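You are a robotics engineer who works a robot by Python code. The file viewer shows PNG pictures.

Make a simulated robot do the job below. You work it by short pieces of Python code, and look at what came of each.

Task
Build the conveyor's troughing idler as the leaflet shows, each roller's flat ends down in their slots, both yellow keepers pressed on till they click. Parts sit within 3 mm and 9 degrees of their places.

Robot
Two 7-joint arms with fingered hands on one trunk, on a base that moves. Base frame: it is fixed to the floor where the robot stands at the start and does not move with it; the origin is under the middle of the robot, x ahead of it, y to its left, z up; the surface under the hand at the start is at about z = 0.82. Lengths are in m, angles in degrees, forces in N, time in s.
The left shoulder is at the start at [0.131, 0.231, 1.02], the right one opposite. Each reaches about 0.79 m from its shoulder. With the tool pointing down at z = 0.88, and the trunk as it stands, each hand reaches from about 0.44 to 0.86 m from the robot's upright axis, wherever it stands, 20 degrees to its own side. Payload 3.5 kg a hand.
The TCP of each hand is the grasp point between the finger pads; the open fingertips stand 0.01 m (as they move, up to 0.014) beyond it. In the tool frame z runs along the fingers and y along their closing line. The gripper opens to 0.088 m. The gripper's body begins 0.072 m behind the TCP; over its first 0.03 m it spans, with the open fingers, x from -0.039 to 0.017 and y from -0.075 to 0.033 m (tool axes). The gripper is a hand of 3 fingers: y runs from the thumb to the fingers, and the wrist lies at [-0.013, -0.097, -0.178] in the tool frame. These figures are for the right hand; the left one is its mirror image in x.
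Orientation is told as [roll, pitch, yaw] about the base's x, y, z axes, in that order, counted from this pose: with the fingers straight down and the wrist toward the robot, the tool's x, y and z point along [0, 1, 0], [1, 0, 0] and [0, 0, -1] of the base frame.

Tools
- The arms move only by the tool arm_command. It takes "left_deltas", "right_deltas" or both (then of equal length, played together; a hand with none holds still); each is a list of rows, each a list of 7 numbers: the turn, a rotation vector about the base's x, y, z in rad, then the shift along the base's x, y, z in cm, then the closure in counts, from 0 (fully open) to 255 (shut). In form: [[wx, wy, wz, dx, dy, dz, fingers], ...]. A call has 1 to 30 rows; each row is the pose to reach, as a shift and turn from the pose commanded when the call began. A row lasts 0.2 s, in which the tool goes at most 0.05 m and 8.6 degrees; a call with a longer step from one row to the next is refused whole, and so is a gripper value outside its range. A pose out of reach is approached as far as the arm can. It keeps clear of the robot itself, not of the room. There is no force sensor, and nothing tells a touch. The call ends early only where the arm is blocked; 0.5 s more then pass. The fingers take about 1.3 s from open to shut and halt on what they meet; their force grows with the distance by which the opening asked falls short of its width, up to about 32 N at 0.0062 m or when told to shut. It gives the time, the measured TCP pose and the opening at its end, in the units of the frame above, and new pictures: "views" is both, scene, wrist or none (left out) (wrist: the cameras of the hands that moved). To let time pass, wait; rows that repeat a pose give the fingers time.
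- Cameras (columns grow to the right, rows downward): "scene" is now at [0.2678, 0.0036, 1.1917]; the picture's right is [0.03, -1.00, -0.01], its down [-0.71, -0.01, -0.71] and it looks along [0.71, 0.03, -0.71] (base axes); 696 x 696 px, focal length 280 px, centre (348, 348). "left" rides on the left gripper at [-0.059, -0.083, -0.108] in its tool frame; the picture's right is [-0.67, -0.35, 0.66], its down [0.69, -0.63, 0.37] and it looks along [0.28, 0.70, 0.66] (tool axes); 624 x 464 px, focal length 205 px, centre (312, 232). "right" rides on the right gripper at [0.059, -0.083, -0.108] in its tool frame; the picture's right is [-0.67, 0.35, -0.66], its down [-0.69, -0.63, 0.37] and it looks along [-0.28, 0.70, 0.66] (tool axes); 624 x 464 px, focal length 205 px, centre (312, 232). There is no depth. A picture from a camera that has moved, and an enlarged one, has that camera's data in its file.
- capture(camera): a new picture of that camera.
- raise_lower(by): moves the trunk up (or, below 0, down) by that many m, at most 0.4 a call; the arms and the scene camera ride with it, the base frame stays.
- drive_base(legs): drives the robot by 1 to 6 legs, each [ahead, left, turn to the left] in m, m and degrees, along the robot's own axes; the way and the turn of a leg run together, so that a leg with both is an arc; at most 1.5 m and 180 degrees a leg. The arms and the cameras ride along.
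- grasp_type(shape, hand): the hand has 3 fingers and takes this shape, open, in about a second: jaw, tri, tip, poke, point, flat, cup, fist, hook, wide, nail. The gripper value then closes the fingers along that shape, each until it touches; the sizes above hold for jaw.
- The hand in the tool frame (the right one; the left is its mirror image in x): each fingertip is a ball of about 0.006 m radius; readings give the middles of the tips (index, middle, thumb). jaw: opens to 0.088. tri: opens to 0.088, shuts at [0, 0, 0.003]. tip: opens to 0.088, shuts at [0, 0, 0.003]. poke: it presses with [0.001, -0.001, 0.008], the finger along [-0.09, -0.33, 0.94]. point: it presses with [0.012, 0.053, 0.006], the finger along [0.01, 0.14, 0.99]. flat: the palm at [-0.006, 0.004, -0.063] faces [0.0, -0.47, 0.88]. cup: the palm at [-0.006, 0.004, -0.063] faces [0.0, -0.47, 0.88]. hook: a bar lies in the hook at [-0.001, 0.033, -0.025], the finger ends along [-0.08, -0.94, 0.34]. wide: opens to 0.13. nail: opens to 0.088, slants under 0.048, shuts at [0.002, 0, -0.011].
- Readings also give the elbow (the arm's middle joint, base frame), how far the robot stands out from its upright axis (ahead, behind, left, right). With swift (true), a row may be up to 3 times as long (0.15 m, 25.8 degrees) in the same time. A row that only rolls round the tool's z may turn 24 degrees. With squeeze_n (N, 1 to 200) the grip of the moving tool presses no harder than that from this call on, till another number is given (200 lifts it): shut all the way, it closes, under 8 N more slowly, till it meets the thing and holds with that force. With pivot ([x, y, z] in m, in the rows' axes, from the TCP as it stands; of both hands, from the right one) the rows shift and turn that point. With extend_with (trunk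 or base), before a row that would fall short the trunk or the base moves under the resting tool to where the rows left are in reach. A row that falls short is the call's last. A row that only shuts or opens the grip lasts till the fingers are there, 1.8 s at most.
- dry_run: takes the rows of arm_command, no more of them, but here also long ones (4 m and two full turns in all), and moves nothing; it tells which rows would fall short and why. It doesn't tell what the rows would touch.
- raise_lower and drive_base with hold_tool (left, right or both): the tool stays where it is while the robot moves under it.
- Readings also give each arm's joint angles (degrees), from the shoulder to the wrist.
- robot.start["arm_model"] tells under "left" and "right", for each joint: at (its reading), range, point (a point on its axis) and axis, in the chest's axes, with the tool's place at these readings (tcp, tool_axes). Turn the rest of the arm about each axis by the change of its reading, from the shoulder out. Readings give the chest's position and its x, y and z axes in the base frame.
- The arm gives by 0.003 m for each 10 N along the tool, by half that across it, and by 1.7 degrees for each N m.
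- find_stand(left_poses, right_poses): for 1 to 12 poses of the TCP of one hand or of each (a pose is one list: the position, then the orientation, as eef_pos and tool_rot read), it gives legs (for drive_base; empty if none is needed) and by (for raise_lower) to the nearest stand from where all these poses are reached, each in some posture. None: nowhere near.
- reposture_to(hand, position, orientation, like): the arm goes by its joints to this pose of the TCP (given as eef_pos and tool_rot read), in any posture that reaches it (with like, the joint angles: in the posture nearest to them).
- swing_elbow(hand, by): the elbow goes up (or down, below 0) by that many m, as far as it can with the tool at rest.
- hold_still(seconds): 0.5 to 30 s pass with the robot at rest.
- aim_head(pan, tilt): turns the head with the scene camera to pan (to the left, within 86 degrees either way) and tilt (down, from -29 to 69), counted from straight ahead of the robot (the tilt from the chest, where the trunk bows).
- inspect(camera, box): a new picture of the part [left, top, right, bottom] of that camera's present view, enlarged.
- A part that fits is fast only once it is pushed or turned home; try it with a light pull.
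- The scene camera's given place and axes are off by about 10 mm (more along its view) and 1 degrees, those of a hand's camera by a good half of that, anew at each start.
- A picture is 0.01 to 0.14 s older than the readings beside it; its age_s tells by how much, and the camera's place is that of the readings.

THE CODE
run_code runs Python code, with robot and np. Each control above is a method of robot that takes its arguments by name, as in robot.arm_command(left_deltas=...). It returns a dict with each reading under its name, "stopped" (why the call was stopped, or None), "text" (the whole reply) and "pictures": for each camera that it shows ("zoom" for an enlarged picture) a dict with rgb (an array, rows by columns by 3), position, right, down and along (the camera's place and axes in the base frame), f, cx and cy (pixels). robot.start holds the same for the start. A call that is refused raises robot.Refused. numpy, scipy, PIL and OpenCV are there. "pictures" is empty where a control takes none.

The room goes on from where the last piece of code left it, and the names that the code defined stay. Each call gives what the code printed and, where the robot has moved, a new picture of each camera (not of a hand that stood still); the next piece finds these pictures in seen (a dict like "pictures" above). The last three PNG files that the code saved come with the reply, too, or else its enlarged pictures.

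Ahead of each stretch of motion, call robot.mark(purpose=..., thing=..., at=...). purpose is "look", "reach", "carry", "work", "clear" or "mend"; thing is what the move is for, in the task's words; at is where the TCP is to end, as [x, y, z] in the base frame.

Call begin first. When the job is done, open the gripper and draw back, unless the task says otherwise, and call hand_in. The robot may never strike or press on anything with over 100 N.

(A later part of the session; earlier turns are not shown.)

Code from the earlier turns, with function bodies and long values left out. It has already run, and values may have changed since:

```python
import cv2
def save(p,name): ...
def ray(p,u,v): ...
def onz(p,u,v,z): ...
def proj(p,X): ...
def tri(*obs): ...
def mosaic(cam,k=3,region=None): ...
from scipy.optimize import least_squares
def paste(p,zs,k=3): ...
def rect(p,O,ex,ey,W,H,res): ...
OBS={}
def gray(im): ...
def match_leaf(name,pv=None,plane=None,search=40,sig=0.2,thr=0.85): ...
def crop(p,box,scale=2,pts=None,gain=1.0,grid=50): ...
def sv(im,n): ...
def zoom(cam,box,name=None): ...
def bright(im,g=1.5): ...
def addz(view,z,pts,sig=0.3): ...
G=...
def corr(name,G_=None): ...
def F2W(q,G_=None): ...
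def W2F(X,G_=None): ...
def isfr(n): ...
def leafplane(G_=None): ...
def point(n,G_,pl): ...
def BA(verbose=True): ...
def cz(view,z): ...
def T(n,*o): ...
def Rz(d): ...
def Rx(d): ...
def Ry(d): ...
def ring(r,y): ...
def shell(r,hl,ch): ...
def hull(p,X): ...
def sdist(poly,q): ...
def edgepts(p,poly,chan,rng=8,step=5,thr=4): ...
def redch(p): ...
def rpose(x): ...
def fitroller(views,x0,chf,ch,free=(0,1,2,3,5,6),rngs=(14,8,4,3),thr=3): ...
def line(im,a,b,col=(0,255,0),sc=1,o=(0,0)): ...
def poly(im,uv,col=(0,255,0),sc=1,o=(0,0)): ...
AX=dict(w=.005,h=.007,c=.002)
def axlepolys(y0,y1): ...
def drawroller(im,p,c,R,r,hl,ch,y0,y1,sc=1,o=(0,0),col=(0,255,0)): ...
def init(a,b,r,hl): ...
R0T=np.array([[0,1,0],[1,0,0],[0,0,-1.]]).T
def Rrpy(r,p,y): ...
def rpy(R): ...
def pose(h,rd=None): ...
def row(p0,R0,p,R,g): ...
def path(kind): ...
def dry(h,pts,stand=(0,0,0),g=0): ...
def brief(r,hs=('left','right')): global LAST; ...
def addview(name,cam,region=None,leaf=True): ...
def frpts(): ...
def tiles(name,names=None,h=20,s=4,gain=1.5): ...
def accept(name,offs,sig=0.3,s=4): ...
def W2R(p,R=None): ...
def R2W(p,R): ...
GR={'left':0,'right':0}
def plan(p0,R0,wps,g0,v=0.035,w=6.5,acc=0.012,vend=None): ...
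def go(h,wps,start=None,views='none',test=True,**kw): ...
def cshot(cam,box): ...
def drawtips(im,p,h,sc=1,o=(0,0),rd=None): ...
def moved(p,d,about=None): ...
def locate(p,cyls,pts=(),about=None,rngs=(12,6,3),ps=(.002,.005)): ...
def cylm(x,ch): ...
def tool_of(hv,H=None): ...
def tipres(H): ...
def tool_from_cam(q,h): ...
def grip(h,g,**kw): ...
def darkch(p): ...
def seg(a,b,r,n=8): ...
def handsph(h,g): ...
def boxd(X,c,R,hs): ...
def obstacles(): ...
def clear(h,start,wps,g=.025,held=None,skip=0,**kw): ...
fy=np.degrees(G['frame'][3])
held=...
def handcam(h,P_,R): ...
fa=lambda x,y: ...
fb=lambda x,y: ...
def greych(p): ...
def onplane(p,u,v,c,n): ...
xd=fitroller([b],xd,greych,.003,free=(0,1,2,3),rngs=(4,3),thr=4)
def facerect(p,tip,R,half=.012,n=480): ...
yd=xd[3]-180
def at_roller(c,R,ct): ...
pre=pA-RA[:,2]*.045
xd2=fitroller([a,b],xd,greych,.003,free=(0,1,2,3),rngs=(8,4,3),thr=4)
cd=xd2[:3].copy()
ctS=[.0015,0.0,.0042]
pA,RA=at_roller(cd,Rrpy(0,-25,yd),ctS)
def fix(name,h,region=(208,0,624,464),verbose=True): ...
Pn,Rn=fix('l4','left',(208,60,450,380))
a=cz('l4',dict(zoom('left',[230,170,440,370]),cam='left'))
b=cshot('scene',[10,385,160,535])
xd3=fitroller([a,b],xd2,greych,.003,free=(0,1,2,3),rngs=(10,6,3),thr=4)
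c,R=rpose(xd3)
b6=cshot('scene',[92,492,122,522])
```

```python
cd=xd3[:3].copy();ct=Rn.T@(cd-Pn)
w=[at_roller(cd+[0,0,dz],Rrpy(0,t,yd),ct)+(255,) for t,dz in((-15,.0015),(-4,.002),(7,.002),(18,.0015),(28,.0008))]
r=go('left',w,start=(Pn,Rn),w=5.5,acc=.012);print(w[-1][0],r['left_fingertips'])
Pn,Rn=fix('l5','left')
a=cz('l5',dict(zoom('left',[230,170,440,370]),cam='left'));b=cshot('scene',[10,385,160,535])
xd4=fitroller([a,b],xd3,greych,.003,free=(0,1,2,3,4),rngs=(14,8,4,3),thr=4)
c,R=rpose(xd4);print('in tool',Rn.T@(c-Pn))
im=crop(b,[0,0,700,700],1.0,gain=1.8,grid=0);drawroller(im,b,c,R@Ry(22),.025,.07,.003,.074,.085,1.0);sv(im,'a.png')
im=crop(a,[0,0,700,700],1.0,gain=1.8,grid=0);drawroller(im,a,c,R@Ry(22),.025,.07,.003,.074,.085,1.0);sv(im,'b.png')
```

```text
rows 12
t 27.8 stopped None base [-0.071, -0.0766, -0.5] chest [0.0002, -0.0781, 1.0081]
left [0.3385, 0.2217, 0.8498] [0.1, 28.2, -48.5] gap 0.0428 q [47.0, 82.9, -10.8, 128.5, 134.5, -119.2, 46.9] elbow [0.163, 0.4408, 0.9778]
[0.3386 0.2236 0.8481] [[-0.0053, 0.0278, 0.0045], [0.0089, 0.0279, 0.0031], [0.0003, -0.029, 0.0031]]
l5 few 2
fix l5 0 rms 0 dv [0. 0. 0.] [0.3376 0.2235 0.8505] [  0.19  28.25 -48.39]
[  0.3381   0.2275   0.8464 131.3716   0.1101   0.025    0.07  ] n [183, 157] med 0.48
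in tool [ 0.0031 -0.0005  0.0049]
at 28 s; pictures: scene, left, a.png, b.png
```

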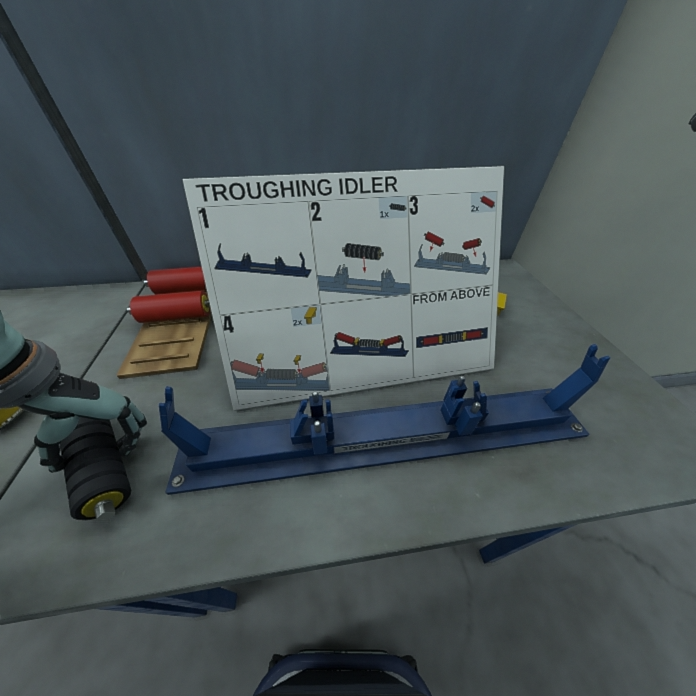

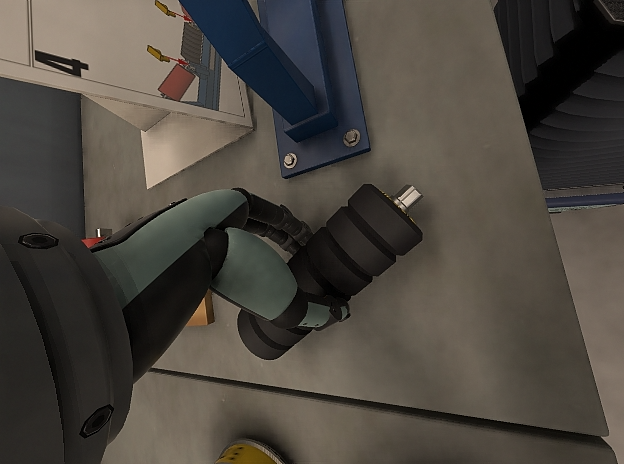

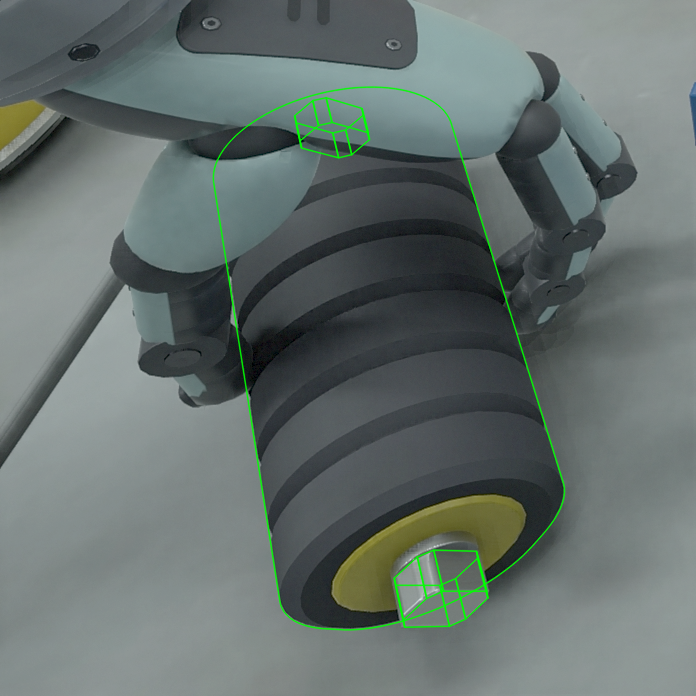

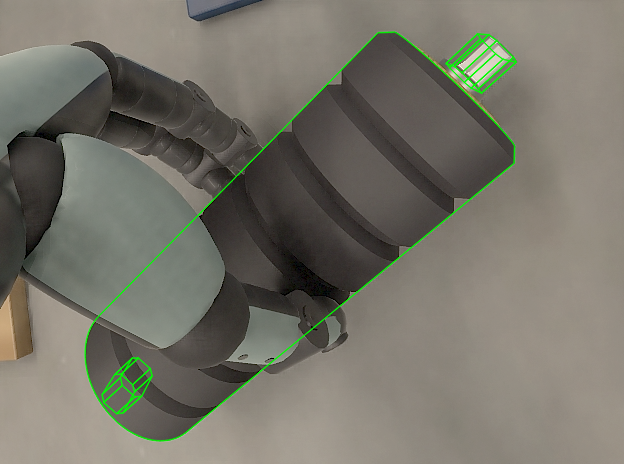

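```python
cd=xd4[:3].copy();cd[2]=.8453
robot.mark(purpose='mend',thing='black roller: grip it deeper',at=list(cd-[0,0,.012]))
r=robot.arm_command(left_deltas=[[0,0,0,0,0,-.1,255],[0,0,0,0,0,-.1,60]],views='none');GR['left']=60;brief(r,('left',))
Pn=Pn-[0,0,.001]
w=[at_roller(cd,Rrpy(0,t,yd),[.002,0,z])+(60,) for t,z in((18,.001),(9,-.004),(0,-.0105))]
r=go('left',w,start=(Pn,Rn),w=5.5,acc=.012);print(w[-1][0],r['left_fingertips'])
Pn,Rn=fix('l6','left')
a=cz('l6',dict(zoom('left',[200,130,450,370]),cam='left'));b=cshot('scene',[10,385,160,535])
xd5=fitroller([a,b],xd4,greych,.003,free=(0,1,2,3,4),rngs=(14,8,4,3),thr=4)
c,R=rpose(xd5);print('in tool',Rn.T@(c-Pn))
im=crop(b,[0,0,700,700],1.0,gain=1.8,grid=0);drawroller(im,b,c,R@Ry(22),.025,.07,.003,.074,.085,1.0);sv(im,'a.png')
u=proj(corr('s2'),c+R@[0,.085,0])/3;b6=cshot('scene',[u[0]-20,u[1]-20,u[0]+20,u[1]+20]);sv(np.ascontiguousarray(bright(facerect(b6,c+R@[0,.085,0],R),1.2)),'b.png')
```

```text
t 29.1 stopped None base [-0.071, -0.0766, -0.5] chest [-0.0002, -0.0785, 1.0081]
left [0.3395, 0.2208, 0.8505] [0.1, 28.2, -48.7] gap 0.0701 q [46.8, 82.8, -10.7, 128.4, 134.3, -119.2, 46.7] elbow [0.1638, 0.4372, 0.977]
rows 8
t 31.0 stopped None base [-0.071, -0.0766, -0.5] chest [-0.0011, -0.0772, 1.0102]
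left [0.3388, 0.225, 0.8333] [-0.1, -0.2, -48.4] gap 0.0693 q [15.7, 59.2, 26.6, 134.3, 121.3, -109.3, 25.9] elbow [0.0767, 0.4238, 0.8483]
[0.3366 0.2262 0.8348] [[-0.0053, 0.0386, 0.0037], [0.0089, 0.039, 0.0037], [0.001, -0.0402, 0.0034]]
l6 30 30
fix l6 30 rms 0.42 dv [ 0.7  0.5 -0.3] [0.338  0.2263 0.8336] [ -0.02  -0.24 -48.29]
[  0.3389   0.228    0.8495 130.3225   2.4055   0.025    0.07  ] n [56, 18] med 0.52
in tool [ 0.0017 -0.0006 -0.0159]
at 31 s; pictures: scene, left, a.png, b.png
```

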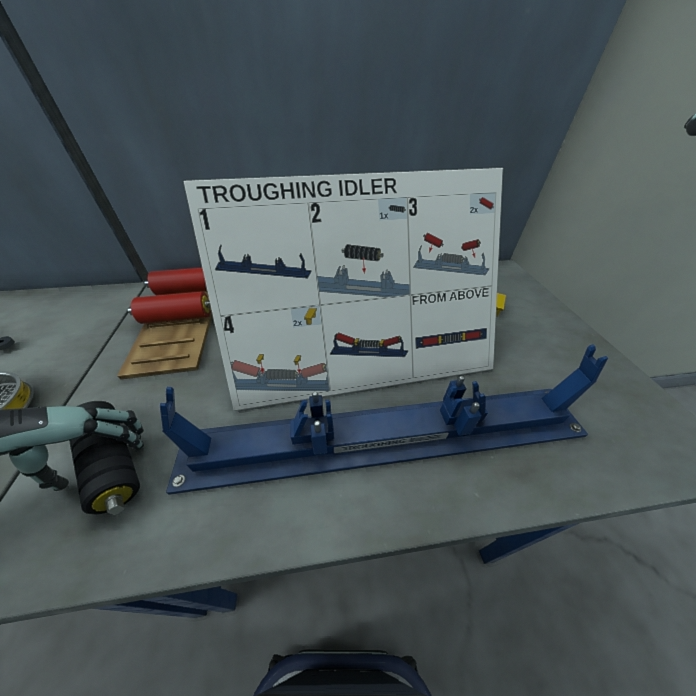

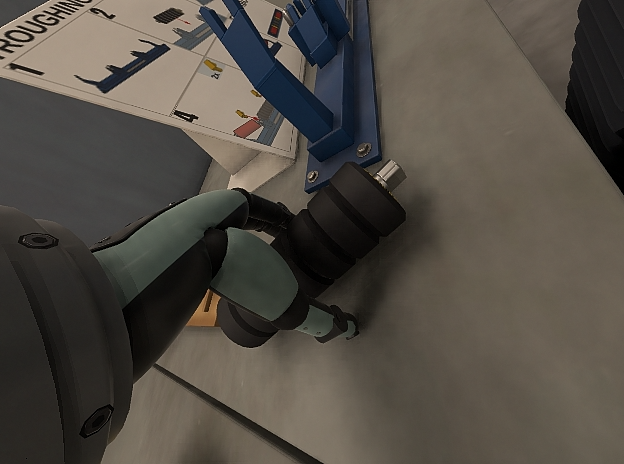

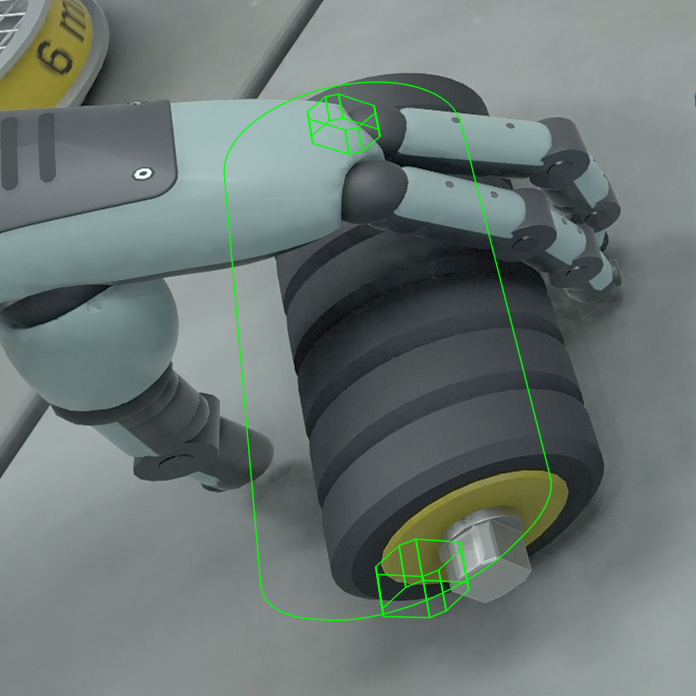

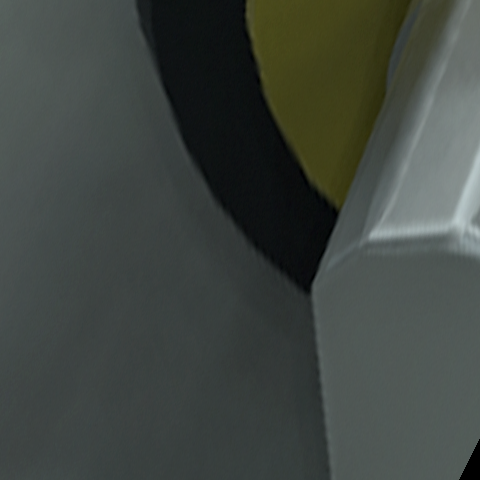

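```python
x0=xd4.copy();x0[:3]=cd+Rz(yd)@[.008,0,0];x0[4]=0
xd5=fitroller([a,b],x0,greych,.003,free=(0,1,3),rngs=(14,8,4,3),thr=4)
c,R=rpose(xd5);print('in tool',Rn.T@(c-Pn))
im=crop(b,[0,0,700,700],1.0,gain=1.8,grid=0);drawroller(im,b,c,R@Ry(4),.025,.07,.003,.074,.085,1.0);sv(im,'a.png')
u=proj(corr('s2'),c+R@[0,.085,0])/3;b6=cshot('scene',[u[0]-20,u[1]-20,u[0]+20,u[1]+20]);sv(np.ascontiguousarray(bright(facerect(b6,c+R@[0,.085,0],R),1.2)),'b.png')
im=crop(a,[0,0,700,700],1.0,gain=1.8,grid=0);drawroller(im,a,c,R@Ry(4),.025,.07,.003,.074,.085,1.0);sv(im,'c.png')
```

```text
[  0.3439   0.2222   0.8453 131.1712   0.       0.025    0.07  ] n [135, 192] med 0.47
in tool [ 0.0017  0.007  -0.0117]
at 31 s; pictures: a.png, b.png, c.png
```

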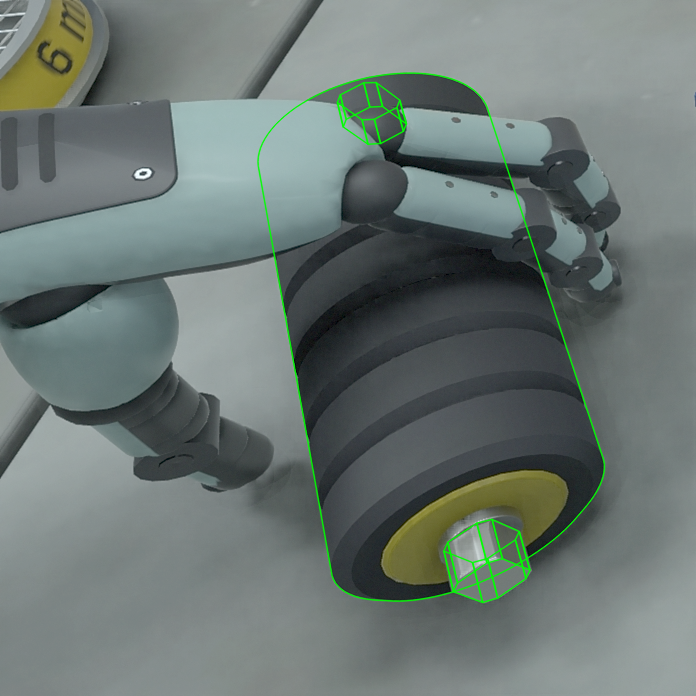

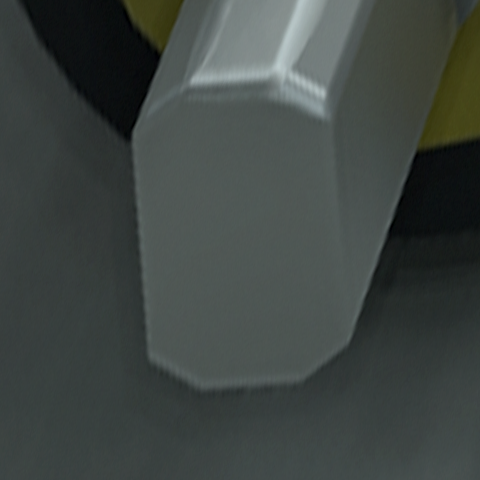

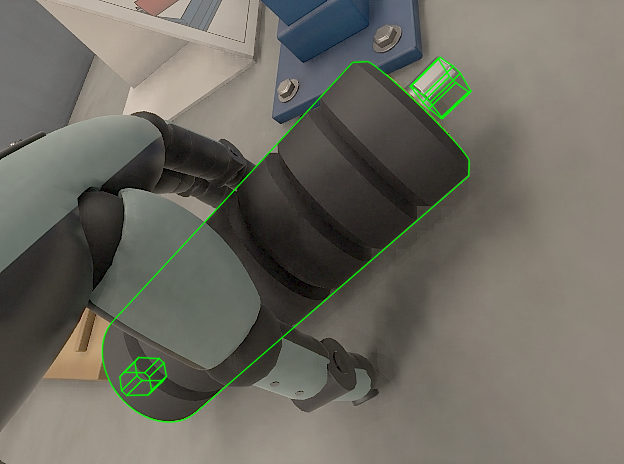

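```python
d=Rn@[0,.0078,0]*100
r=robot.arm_command(left_deltas=[[0,0,0,d[0]*.5,d[1]*.5,0,60],[0,0,0,d[0],d[1],0,62],[0,0,0,d[0],d[1],0,62],[0,0,0,d[0],d[1],0,255]],squeeze_n=16,views='none');GR['left']=255;brief(r,('left',));print(r['left_fingertips'])
def inhand(h,x0,chf,ch,box=(200,110,460,380),rngs=(14,8,4,3),thr=4,free=(0,1,2,3,4),roll=0,fn=None,hl=None):
    "roller pose in the tool frame from the hand camera; x in a frame with the tool as Rrpy(0,0,0) at the origin"
    z=zoom(h,box);hc=handcam(h,np.zeros(3),R0T);q=dict(z,cam=h);q.update({k:hc[k] for k in('position','right','down','along')})
    x=fitroller([q],x0,chf,ch,free=free,rngs=rngs,thr=thr)
    if fn:
        c,R=rpose(x);im=crop(q,[0,0,700,700],1.3,gain=1.8,grid=0);drawroller(im,q,c,R@Ry(roll),x[5],x[6],ch,x[6]+.004,x[6]+.015,1.3);sv(im,fn)
    return x,q
xi,q=inhand('left',[0,.0017,.0117,0,0,.025,.07],greych,.003,fn='a.png')
r=robot.arm_command(left_deltas=[[0,0,0,0,0,.3,255],[0,0,0,0,0,.8,255],[0,0,0,0,0,1.2,255]],views='none');brief(r,('left',));print(r['left_fingertips'])
xi,q=inhand('left',xi,greych,.003,fn='b.png')
sv(bright(zoom('scene',[10,385,160,535])['rgb'],1.7),'c.png')
```

```text
t 34.1 stopped None base [-0.071, -0.0766, -0.5] chest [-0.0008, -0.077, 1.0095]
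left [0.3429, 0.2184, 0.8329] [-0.1, -0.1, -48.4] gap 0.0357 q [17.8, 59.1, 24.8, 134.2, 120.7, -109.8, 27.3] elbow [0.084, 0.4208, 0.8461]
[[-0.005, 0.0242, 0.0027], [0.01, 0.0252, 0.0039], [0.0006, -0.0241, 0.0031]]
[ 0.0001  0.0021  0.0124 -0.165   0.0757  0.025   0.07  ] n [133] med 0.23
t 35.8 stopped None base [-0.071, -0.0766, -0.5] chest [-0.0007, -0.0768, 1.0095]
left [0.3424, 0.2186, 0.8456] [-0.2, -0.1, -48.4] gap 0.0358 q [18.5, 61.4, 25.4, 134.1, 122.5, -109.2, 28.4] elbow [0.0903, 0.4249, 0.856]
[[-0.005, 0.0242, 0.0027], [0.01, 0.0252, 0.0039], [0.0006, -0.0241, 0.0031]]
[ 0.0002  0.0026  0.0122  0.0942 -1.9397  0.025   0.07  ] n [130] med 0.19
at 36 s; pictures: scene, left, a.png, b.png, c.png
```

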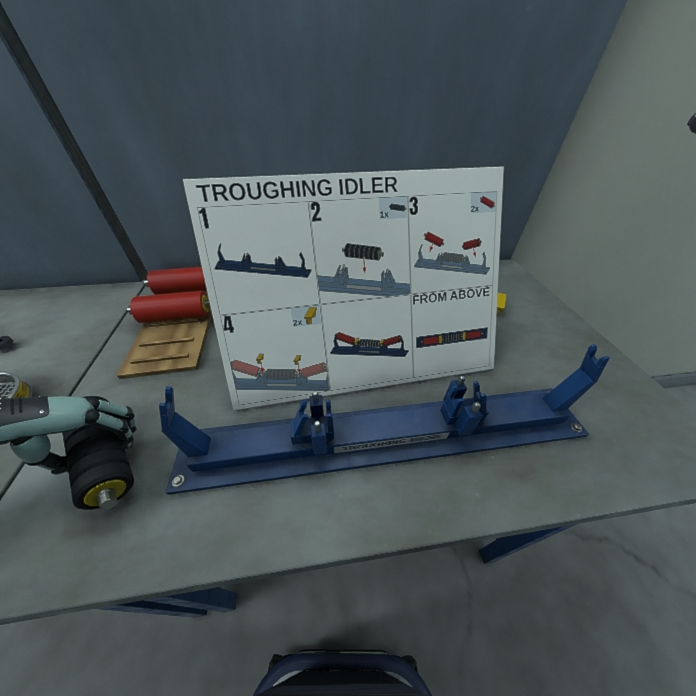

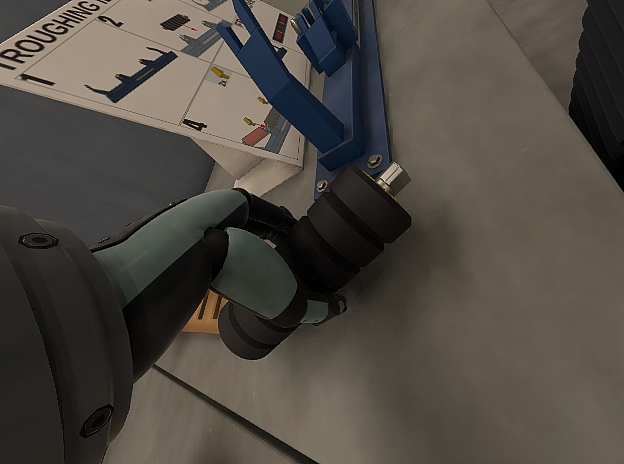

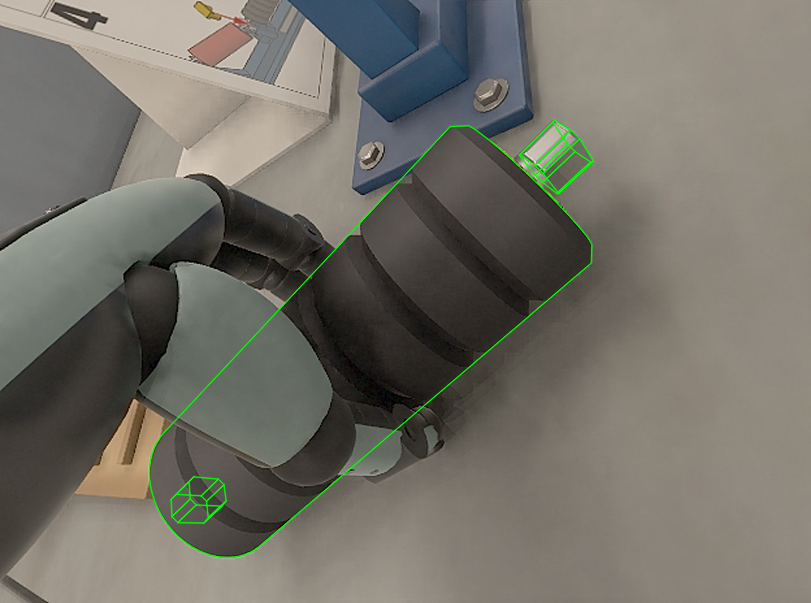

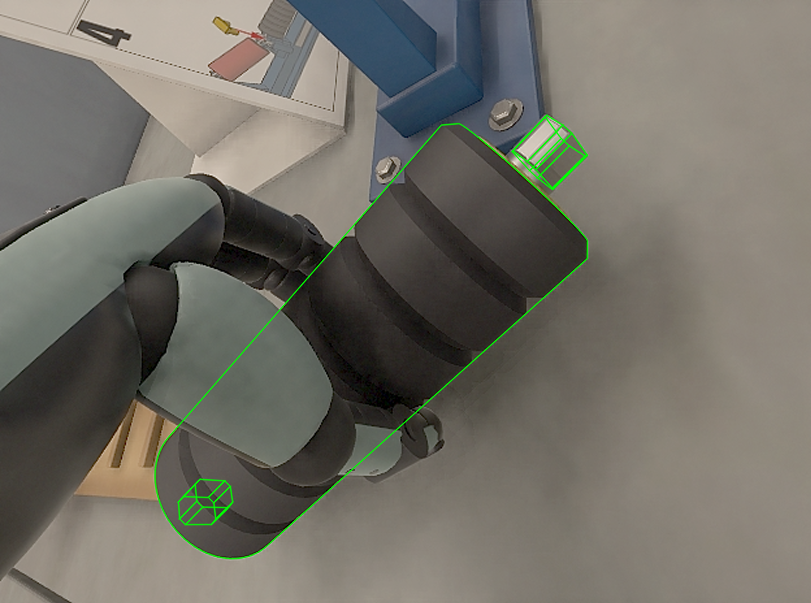

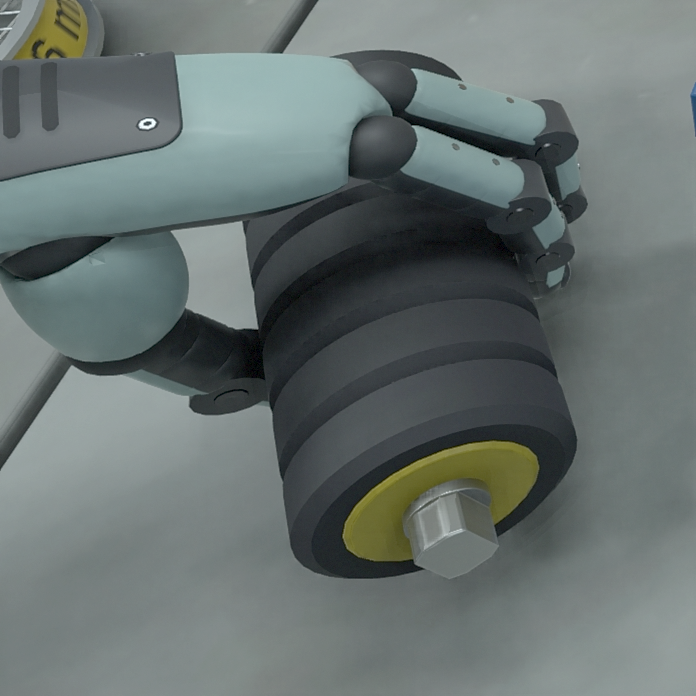

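```python
r=robot.hold_still(seconds=1.5);brief(r,('left',));print(r['left_fingertips'])
xi,q=inhand('left',xi,greych,.003,fn='b.png')
```

```text
t 37.3 stopped None base [-0.071, -0.0766, -0.5] chest [-0.0007, -0.0768, 1.0095]
left [0.3423, 0.2186, 0.8456] [-0.2, -0.1, -48.4] gap 0.0358 q [18.5, 61.4, 25.4, 134.1, 122.5, -109.2, 28.4] elbow [0.0903, 0.4249, 0.856]
[[-0.005, 0.0242, 0.0027], [0.01, 0.0252, 0.0039], [0.0006, -0.0241, 0.0031]]
[ 0.0002  0.0026  0.0122  0.1051 -1.9049  0.025   0.07  ] n [133] med 0.04
at 37 s; pictures: scene, b.png
```

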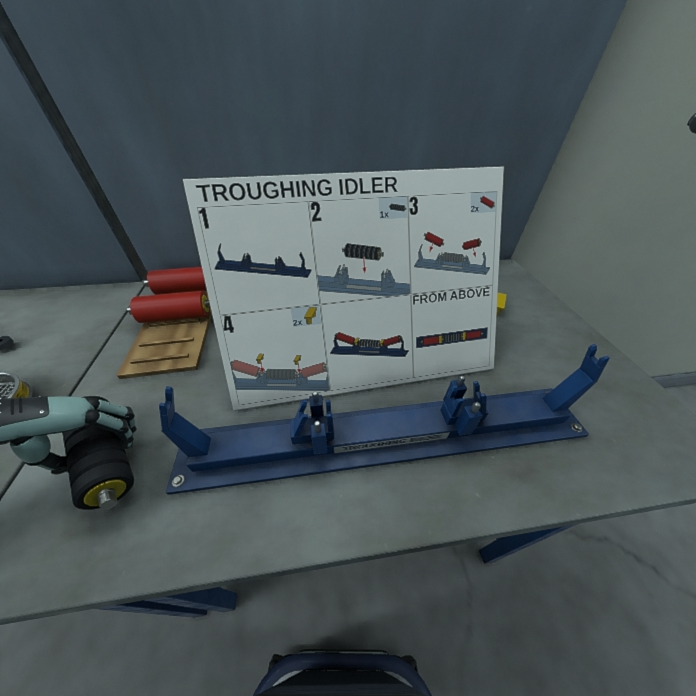

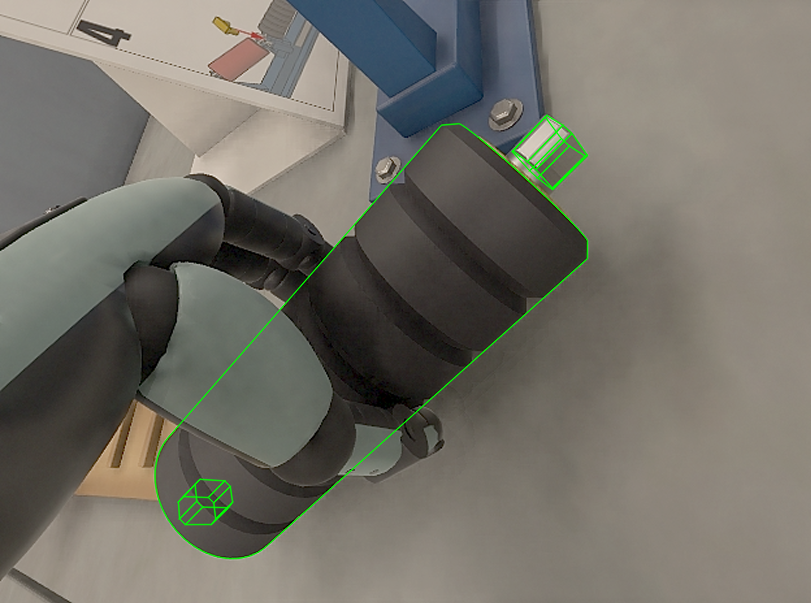

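```python
Pn,Rn=fix('l7','left')
def roller_in_tool(x,roll=0):
    c,R=rpose(x);return R0T.T@c,R0T.T@R@Ry(roll)
def tool_for(c,R,ct,Rt): Rh=R@Rt.T;return np.array(c)-Rh@ct,Rh
ct,Rt=roller_in_tool(xi);c=Pn+Rn@ct;R=Rn@Rt
u=proj(corr('s2'),c-R@[0,.085,0])/3;b6=cshot('scene',[u[0]-20,u[1]-20,u[0]+20,u[1]+20]);Rr=R@Rz(180)
sv(np.ascontiguousarray(bright(facerect(b6,c+Rr@[0,.085,0],Rr),1.2)),'b.png')
ct,Rt=roller_in_tool(xi,-4)
heldB=[(cc+ct,rr) for cc,rr in held]
def rw(c,yaw,roll=0,g=255): return tool_for(c,Rz(yaw)@Rx(roll),ct,Rt)+(g,)
cH=F2W([0,0,.103])
wps=[rw(c+[.002,.002,.06],-46),rw([.362,.212,.985],-28),rw([.382,.12,1.018],-4),rw([.382,-.03,1.005],fy),rw(cH+[0,.004,.035],fy),rw(cH,fy)]
clear('left',(Pn,Rn),wps,g=.019,held=heldB)
rows=plan(*W2R(Pn,Rn),[W2R(p,R)+(g,) for p,R,g in wps],255,v=.03,w=5,acc=.007,vend=.005);print(len(rows),robot.dry_run(left_deltas=rows)['text'],rpy(wps[-1][1]))
```

```text
l7 37 36
fix l7 36 rms 0.33 dv [ 0.1  0.5 -0.5] [0.3431 0.2203 0.8443] [ -0.05  -0.08 -48.32]
52 {'table': (np.float64(0.021), 0, 58), 'beam': (np.float64(0.043), 51, 58), 'outerL': (np.float64(0.021), 19, 58), 'innerL': (np.float64(0.003), 51, 65), 'innerR': (np.float64(0.002), 51, 42)}
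25 every row is in reach
left fingertips at the last pose, as now bent (base frame): [[0.405, -0.141, 0.908], [0.404, -0.126, 0.907], [0.356, -0.143, 0.911]] [1.8975 4.0035 8.1334]
at 37 s; pictures: scene, b.png
```

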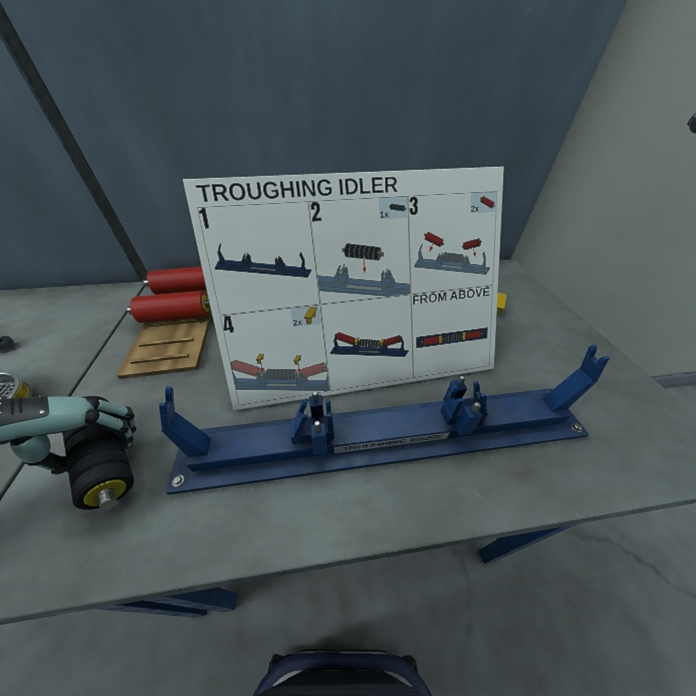

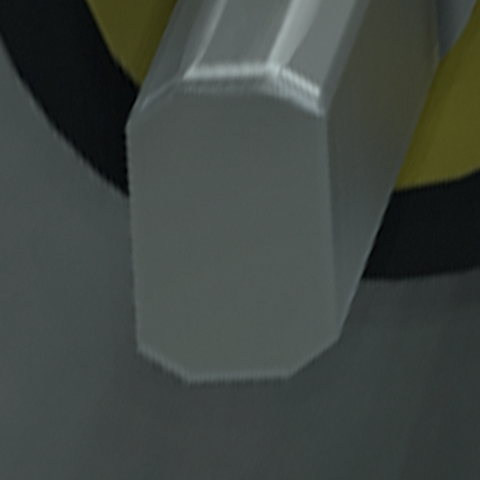

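```python
ct,Rt=roller_in_tool(xi,-2.8);AX.update(h=.00725)
wps=[rw(c+[.002,.002,.06],-46),rw([.362,.215,.99],-28),rw([.382,.12,1.022],-4),rw([.382,-.03,1.008],fy),rw(cH+[0,.004,.035],fy),rw(cH,fy)]
robot.mark(purpose='carry',thing='black centre roller',at=list(rw(F2W([0,0,.076]),fy)[0]))
r=go('left',wps,start=(Pn,Rn),v=.03,w=5,acc=.007,vend=.005);print(wps[-1][0],r['left_fingertips'])
```

```text
rows 25
t 43.3 stopped None base [-0.071, -0.0766, -0.5] chest [-0.0002, -0.0793, 1.0067]
left [0.3822, -0.1401, 0.9127] [2.0, 3.1, 8.0] gap 0.035 q [125.6, 30.2, -75.4, 110.0, 121.7, -125.9, 156.9] elbow [0.3481, 0.1357, 1.1141]
[ 0.3816 -0.1375  0.9108] [[-0.005, 0.0242, 0.0027], [0.0101, 0.0248, 0.0046], [0.0007, -0.0256, 0.0018]]
at 43 s; pictures: scene, left
```

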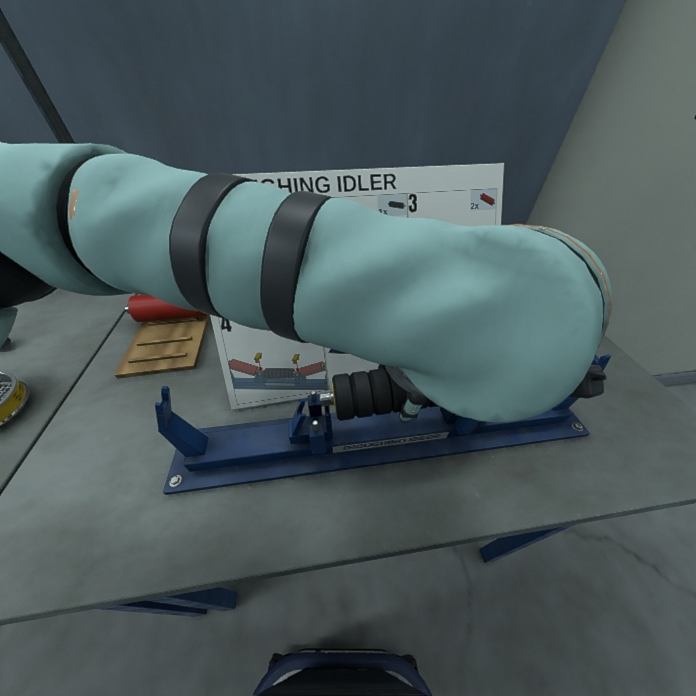

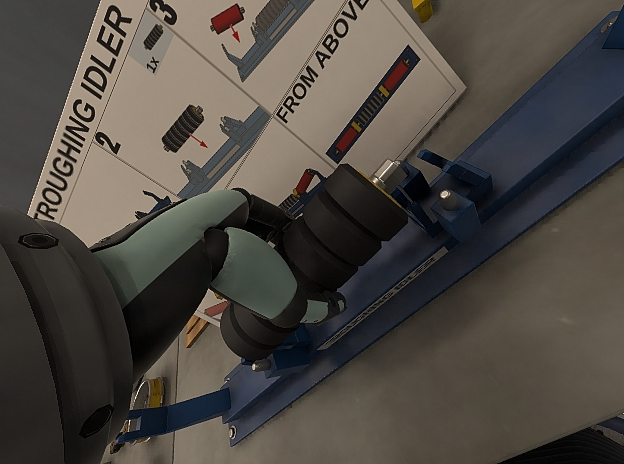

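```python
def blackch(p):
    im=cv2.GaussianBlur(p['rgb'].astype(np.float32),(0,0),0.8);m=im.mean(-1);bl=(im[...,2]-im[...,0])/(m+10)
    return -np.clip(m,0,60)*0.6-25*np.clip(bl,0.0 if p['cam']!='scene' else 0.25,0.8)
Pn,Rn=fix('l8','left');fix('s3','scene',(150,160,520,500))
def report(x,target=(0,0,0),tilt=0,half=.078):
    c,R=rpose(x);Rf=Rz(fy)@Rx(tilt);o=F2W(target)
    print('centre',np.round(Rf.T@(c-o)*1e3,1),'left end',np.round(Rf.T@(c+R[:,1]*half-o)*1e3,1),'right end',np.round(Rf.T@(c-R[:,1]*half-o)*1e3,1))
def xfrom(c,R,r,hl): return np.r_[c,np.degrees(np.arctan2(-R[0,1],R[1,1])),np.degrees(np.arcsin(R[2,1])),r,hl]
a=cz('l8',dict(zoom('left',[200,130,490,390]),cam='left'));b=cz('s3',dict(zoom('scene',[295,345,425,475]),cam='scene'))
xw=fitroller([a],xfrom(Pn+Rn@ct,Rn@Rt,.025,.07),blackch,.003,free=(0,1,2,3,4),rngs=(8,4,3));report(xw,(0,0,.0762))
xw=fitroller([a,b],xw,blackch,.003,free=(0,1,2,3,4),rngs=(6,4,3));report(xw,(0,0,.0762))
c,R=rpose(xw)
def slotpolys():
    out=[];pr=np.array([(-.0115,-.01),(-.0115,.016),(-.0075,.016),(-.0057,.011),(-.0057,0),(.0057,0),(.0057,.011),(.0075,.016),(.0115,.016),(.0115,-.01)])
    for s,h,t in((.078,.069,0),(.1099,.0747,20),(.2373,.1219,20)):
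        for sg in(1,-1):
            for y in(-.003,.003): out.append(F2W(np.array([0,sg*s,h])+np.array([(a,y,b) for a,b in pr])@Rx(sg*t).T))
    return out
def drawslots(im,p,sc=1,col=(255,255,0)):
    for q in slotpolys():
        if ((q-p['position'])@p['along']>.02).all(): poly(im,proj(p,q),col,sc)
for p,fn in((a,'a.png'),(b,'b.png')):
    im=crop(p,[0,0,700,700],1.5,gain=1.9,grid=0);drawroller(im,p,c,R,.025,.07,.003,.074,.085,1.5);drawslots(im,p,1.5);sv(im,fn)
e=cz('l8',dict(zoom('left',[360,135,464,212]),cam='left'));im=crop(e,[0,0,700,700],1.5,gain=1.7,grid=0);drawroller(im,e,c,R,.025,.07,.003,.074,.085,1.5);drawslots(im,e,1.5);sv(im,'c.png')
```

```text
l8 42 41
fix l8 41 rms 0.32 dv [ 0.3  0.  -0.8] [ 0.3808 -0.1392  0.913 ] [2.08 3.02 8.04]
s3 16 16
scene dv [ 0.2043 -0.1714  0.3519] [ 0.0219  0.0424 -0.0021]
[ 0.3814 -0.1363  0.9257  8.5103 -2.6009  0.025   0.07  ] n [137] med 0.26
centre [-0.8 -1.  29.5] left end [-1.2 76.9 26. ] right end [ -0.5 -78.9  33.1]
[ 0.3815 -0.1362  0.9256  8.5124 -2.5441  0.025   0.07  ] n [132, 149] med 0.47
centre [-0.7 -0.9 29.4] left end [-1.1 77.  25.9] right end [ -0.3 -78.9  32.8]
at 43 s; pictures: a.png, b.png, c.png
```

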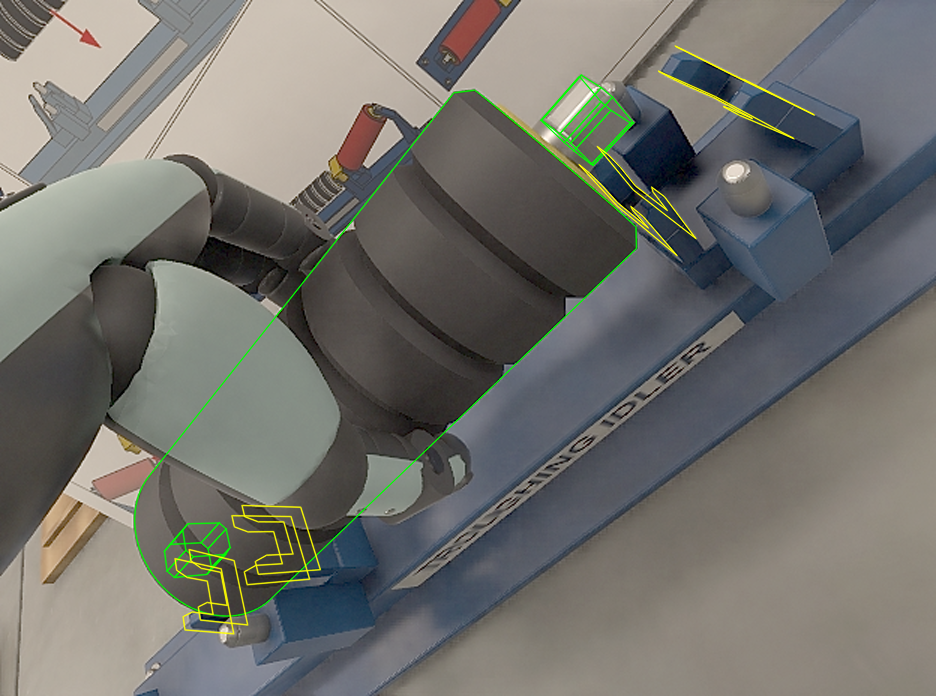

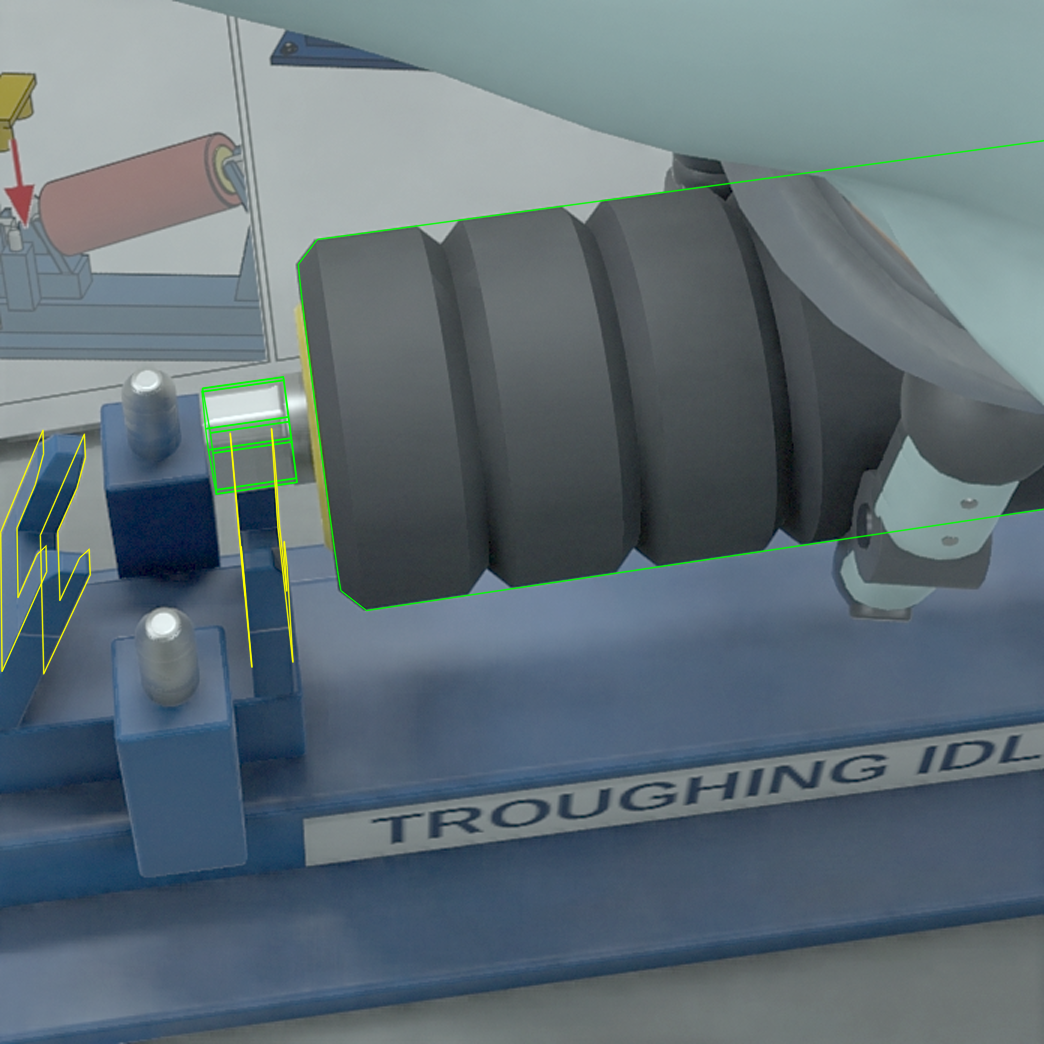

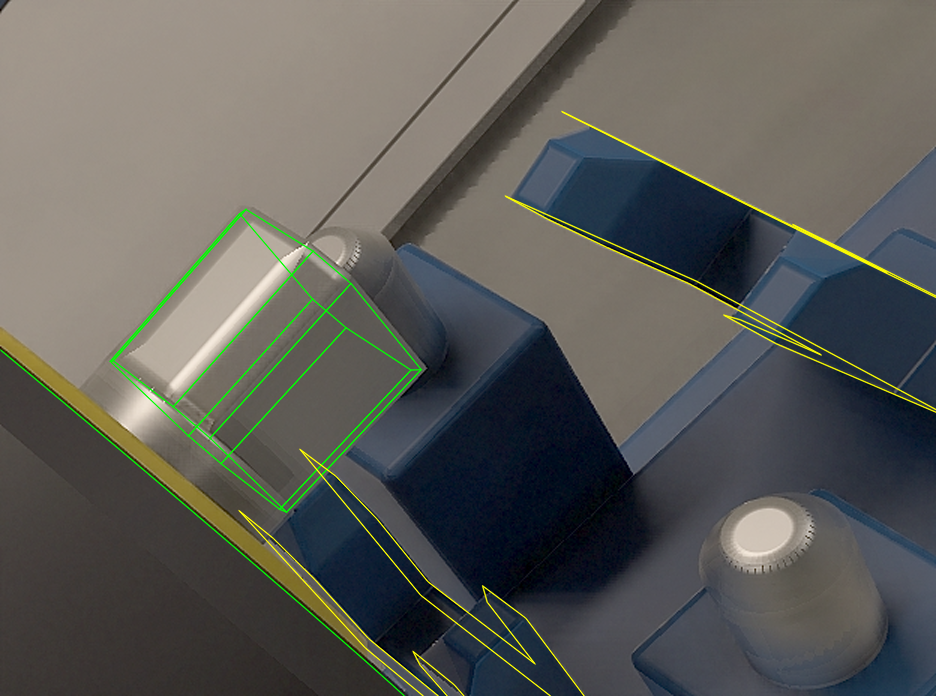

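```python
def carry_to(h,Pn,Rn,xw,targets,**kw):
    "move the held roller (pose xw, roll as the hand holds it) through frame poses (a,s,h,tilt,roll)"
    c,R=rpose(xw);ct_,Rt_=Rn.T@(c-Pn),Rn.T@R
    w=[tool_for(F2W(t[:3]),Rz(fy)@Rx(t[3])@Ry(t[4] if len(t)>4 else 0),ct_,Rt_)+(GR[h],) for t in targets]
    return go(h,w,start=(Pn,Rn),**kw)
r=carry_to('left',Pn,Rn,xw,[(0,0,.0762+.0175,0)],v=.008,w=1.5,acc=.004)
Pn,Rn=fix('l9','left')
a=cz('l9',dict(zoom('left',[200,130,490,390]),cam='left'));b=cz('s3',dict(zoom('scene',[295,345,425,475]),cam='scene'))
xw=fitroller([a],np.r_[F2W([0,0,.094]),fy,0,.025,.07],blackch,.003,free=(0,1,2,3,4),rngs=(10,6,4,3));report(xw,(0,0,.0762))
c,R=rpose(xw)
for p,fn in((a,'a.png'),(b,'b.png')):
    im=crop(p,[0,0,700,700],1.2,gain=1.9,grid=0);drawroller(im,p,c,R,.025,.07,.003,.074,.085,1.2);drawslots(im,p,1.2);sv(im,fn)
```

```text
rows 3
t 44.1 stopped None base [-0.071, -0.0766, -0.5] chest [-0.0001, -0.0793, 1.0067]
left [0.3829, -0.1375, 0.9016] [4.5, 2.9, 8.1] gap 0.035 q [125.7, 28.9, -77.4, 109.1, 121.9, -126.3, 156.6] elbow [0.3472, 0.131, 1.1124]
l9 41 39
fix l9 39 rms 0.3 dv [-0.  -1.  -0.5] [ 0.3819 -0.1373  0.9013] [4.55 2.91 8.16]
[ 0.3826 -0.135   0.914   8.543   0.3771  0.025   0.07  ] n [141] med 0.24
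centre [ 0.6  0.1 17.8] left end [ 0.1 78.1 18.3] right end [  1.  -77.9  17.3]
at 44 s; pictures: scene, left, a.png, b.png
```

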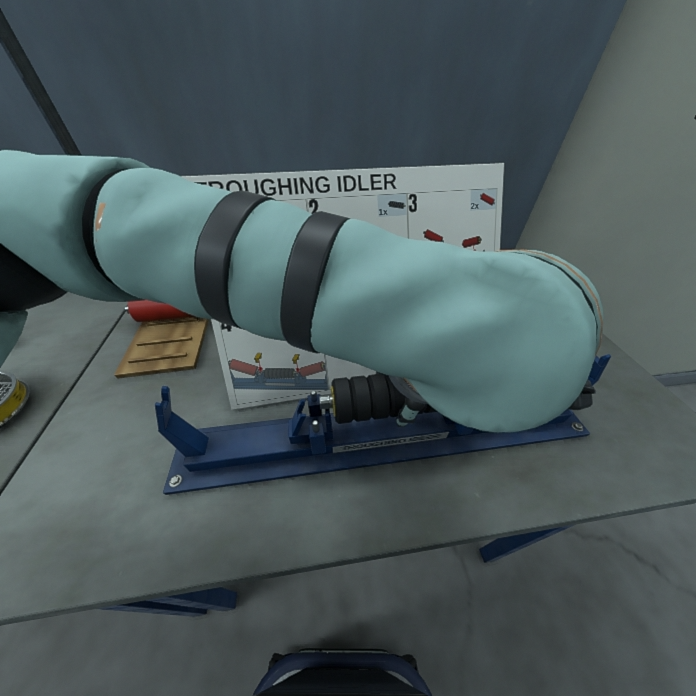

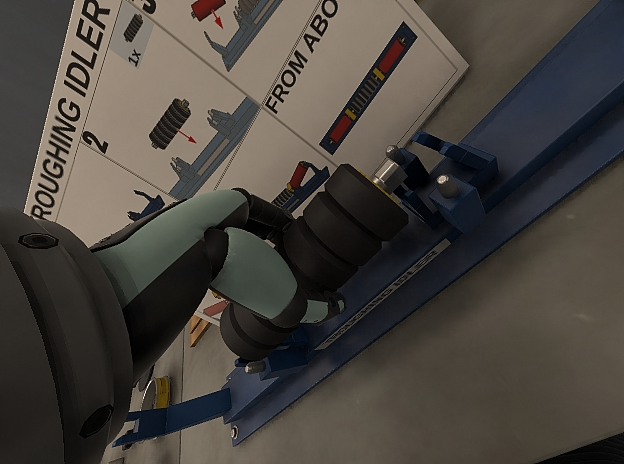

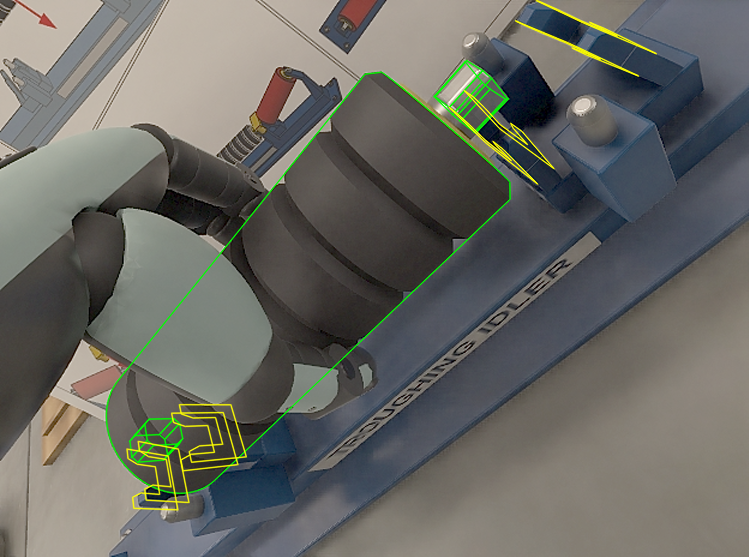

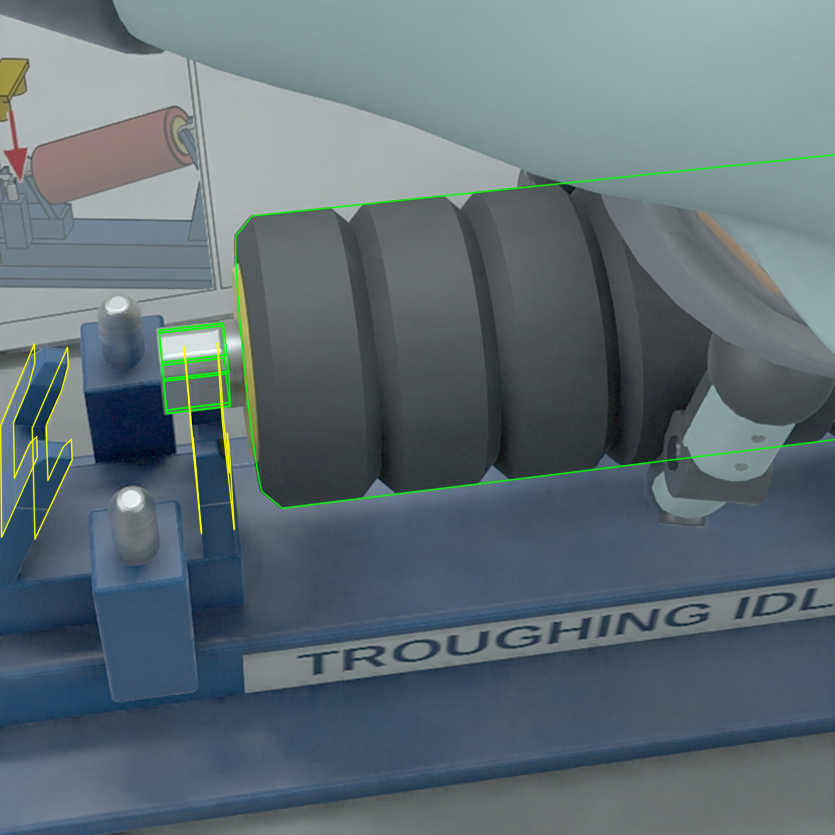

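```python
r=carry_to('left',Pn,Rn,xw,[(0,0,.0762+.011,0),(0,0,.0762-.0008,0)],v=.006,w=1.5,acc=.004,vend=.002)
Pn,Rn=fix('l10','left')
a=cz('l10',dict(zoom('left',[200,130,490,390]),cam='left'));b=cz('s3',dict(zoom('scene',[295,345,425,475]),cam='scene'))
xw=fitroller([a],np.r_[F2W([0,0,.0762]),fy,0,.025,.07],blackch,.003,free=(0,1,2,3,4),rngs=(10,6,4,3));report(xw,(0,0,.0762))
c,R=rpose(xw)
for p,fn in((a,'a.png'),(b,'b.png')):
    im=crop(p,[0,0,700,700],1.2,gain=1.9,grid=0);drawroller(im,p,c,R,.025,.07,.003,.074,.085,1.2);sv(im,fn)
```

```text
rows 4
t 45.2 stopped None base [-0.071, -0.0766, -0.5] chest [0.0001, -0.0794, 1.0081]
left [0.3801, -0.1385, 0.8843] [4.1, 3.0, 7.5] gap 0.0349 q [122.4, 28.2, -77.4, 110.3, 118.8, -126.5, 157.7] elbow [0.3538, 0.1298, 1.0948]
l10 37 35
fix l10 35 rms 0.32 dv [ 0.7 -0.2 -0.1] [ 0.3807 -0.1376  0.883 ] [4.13 3.05 7.66]
[ 0.3817 -0.1353  0.8962  8.4691 -0.3305  0.025   0.07  ] n [125] med 0.25
centre [-0.4 -0.1 -0. ] left end [-0.7 77.9 -0.5] right end [ -0.1 -78.1   0.4]
at 45 s; pictures: scene, left, a.png, b.png
```

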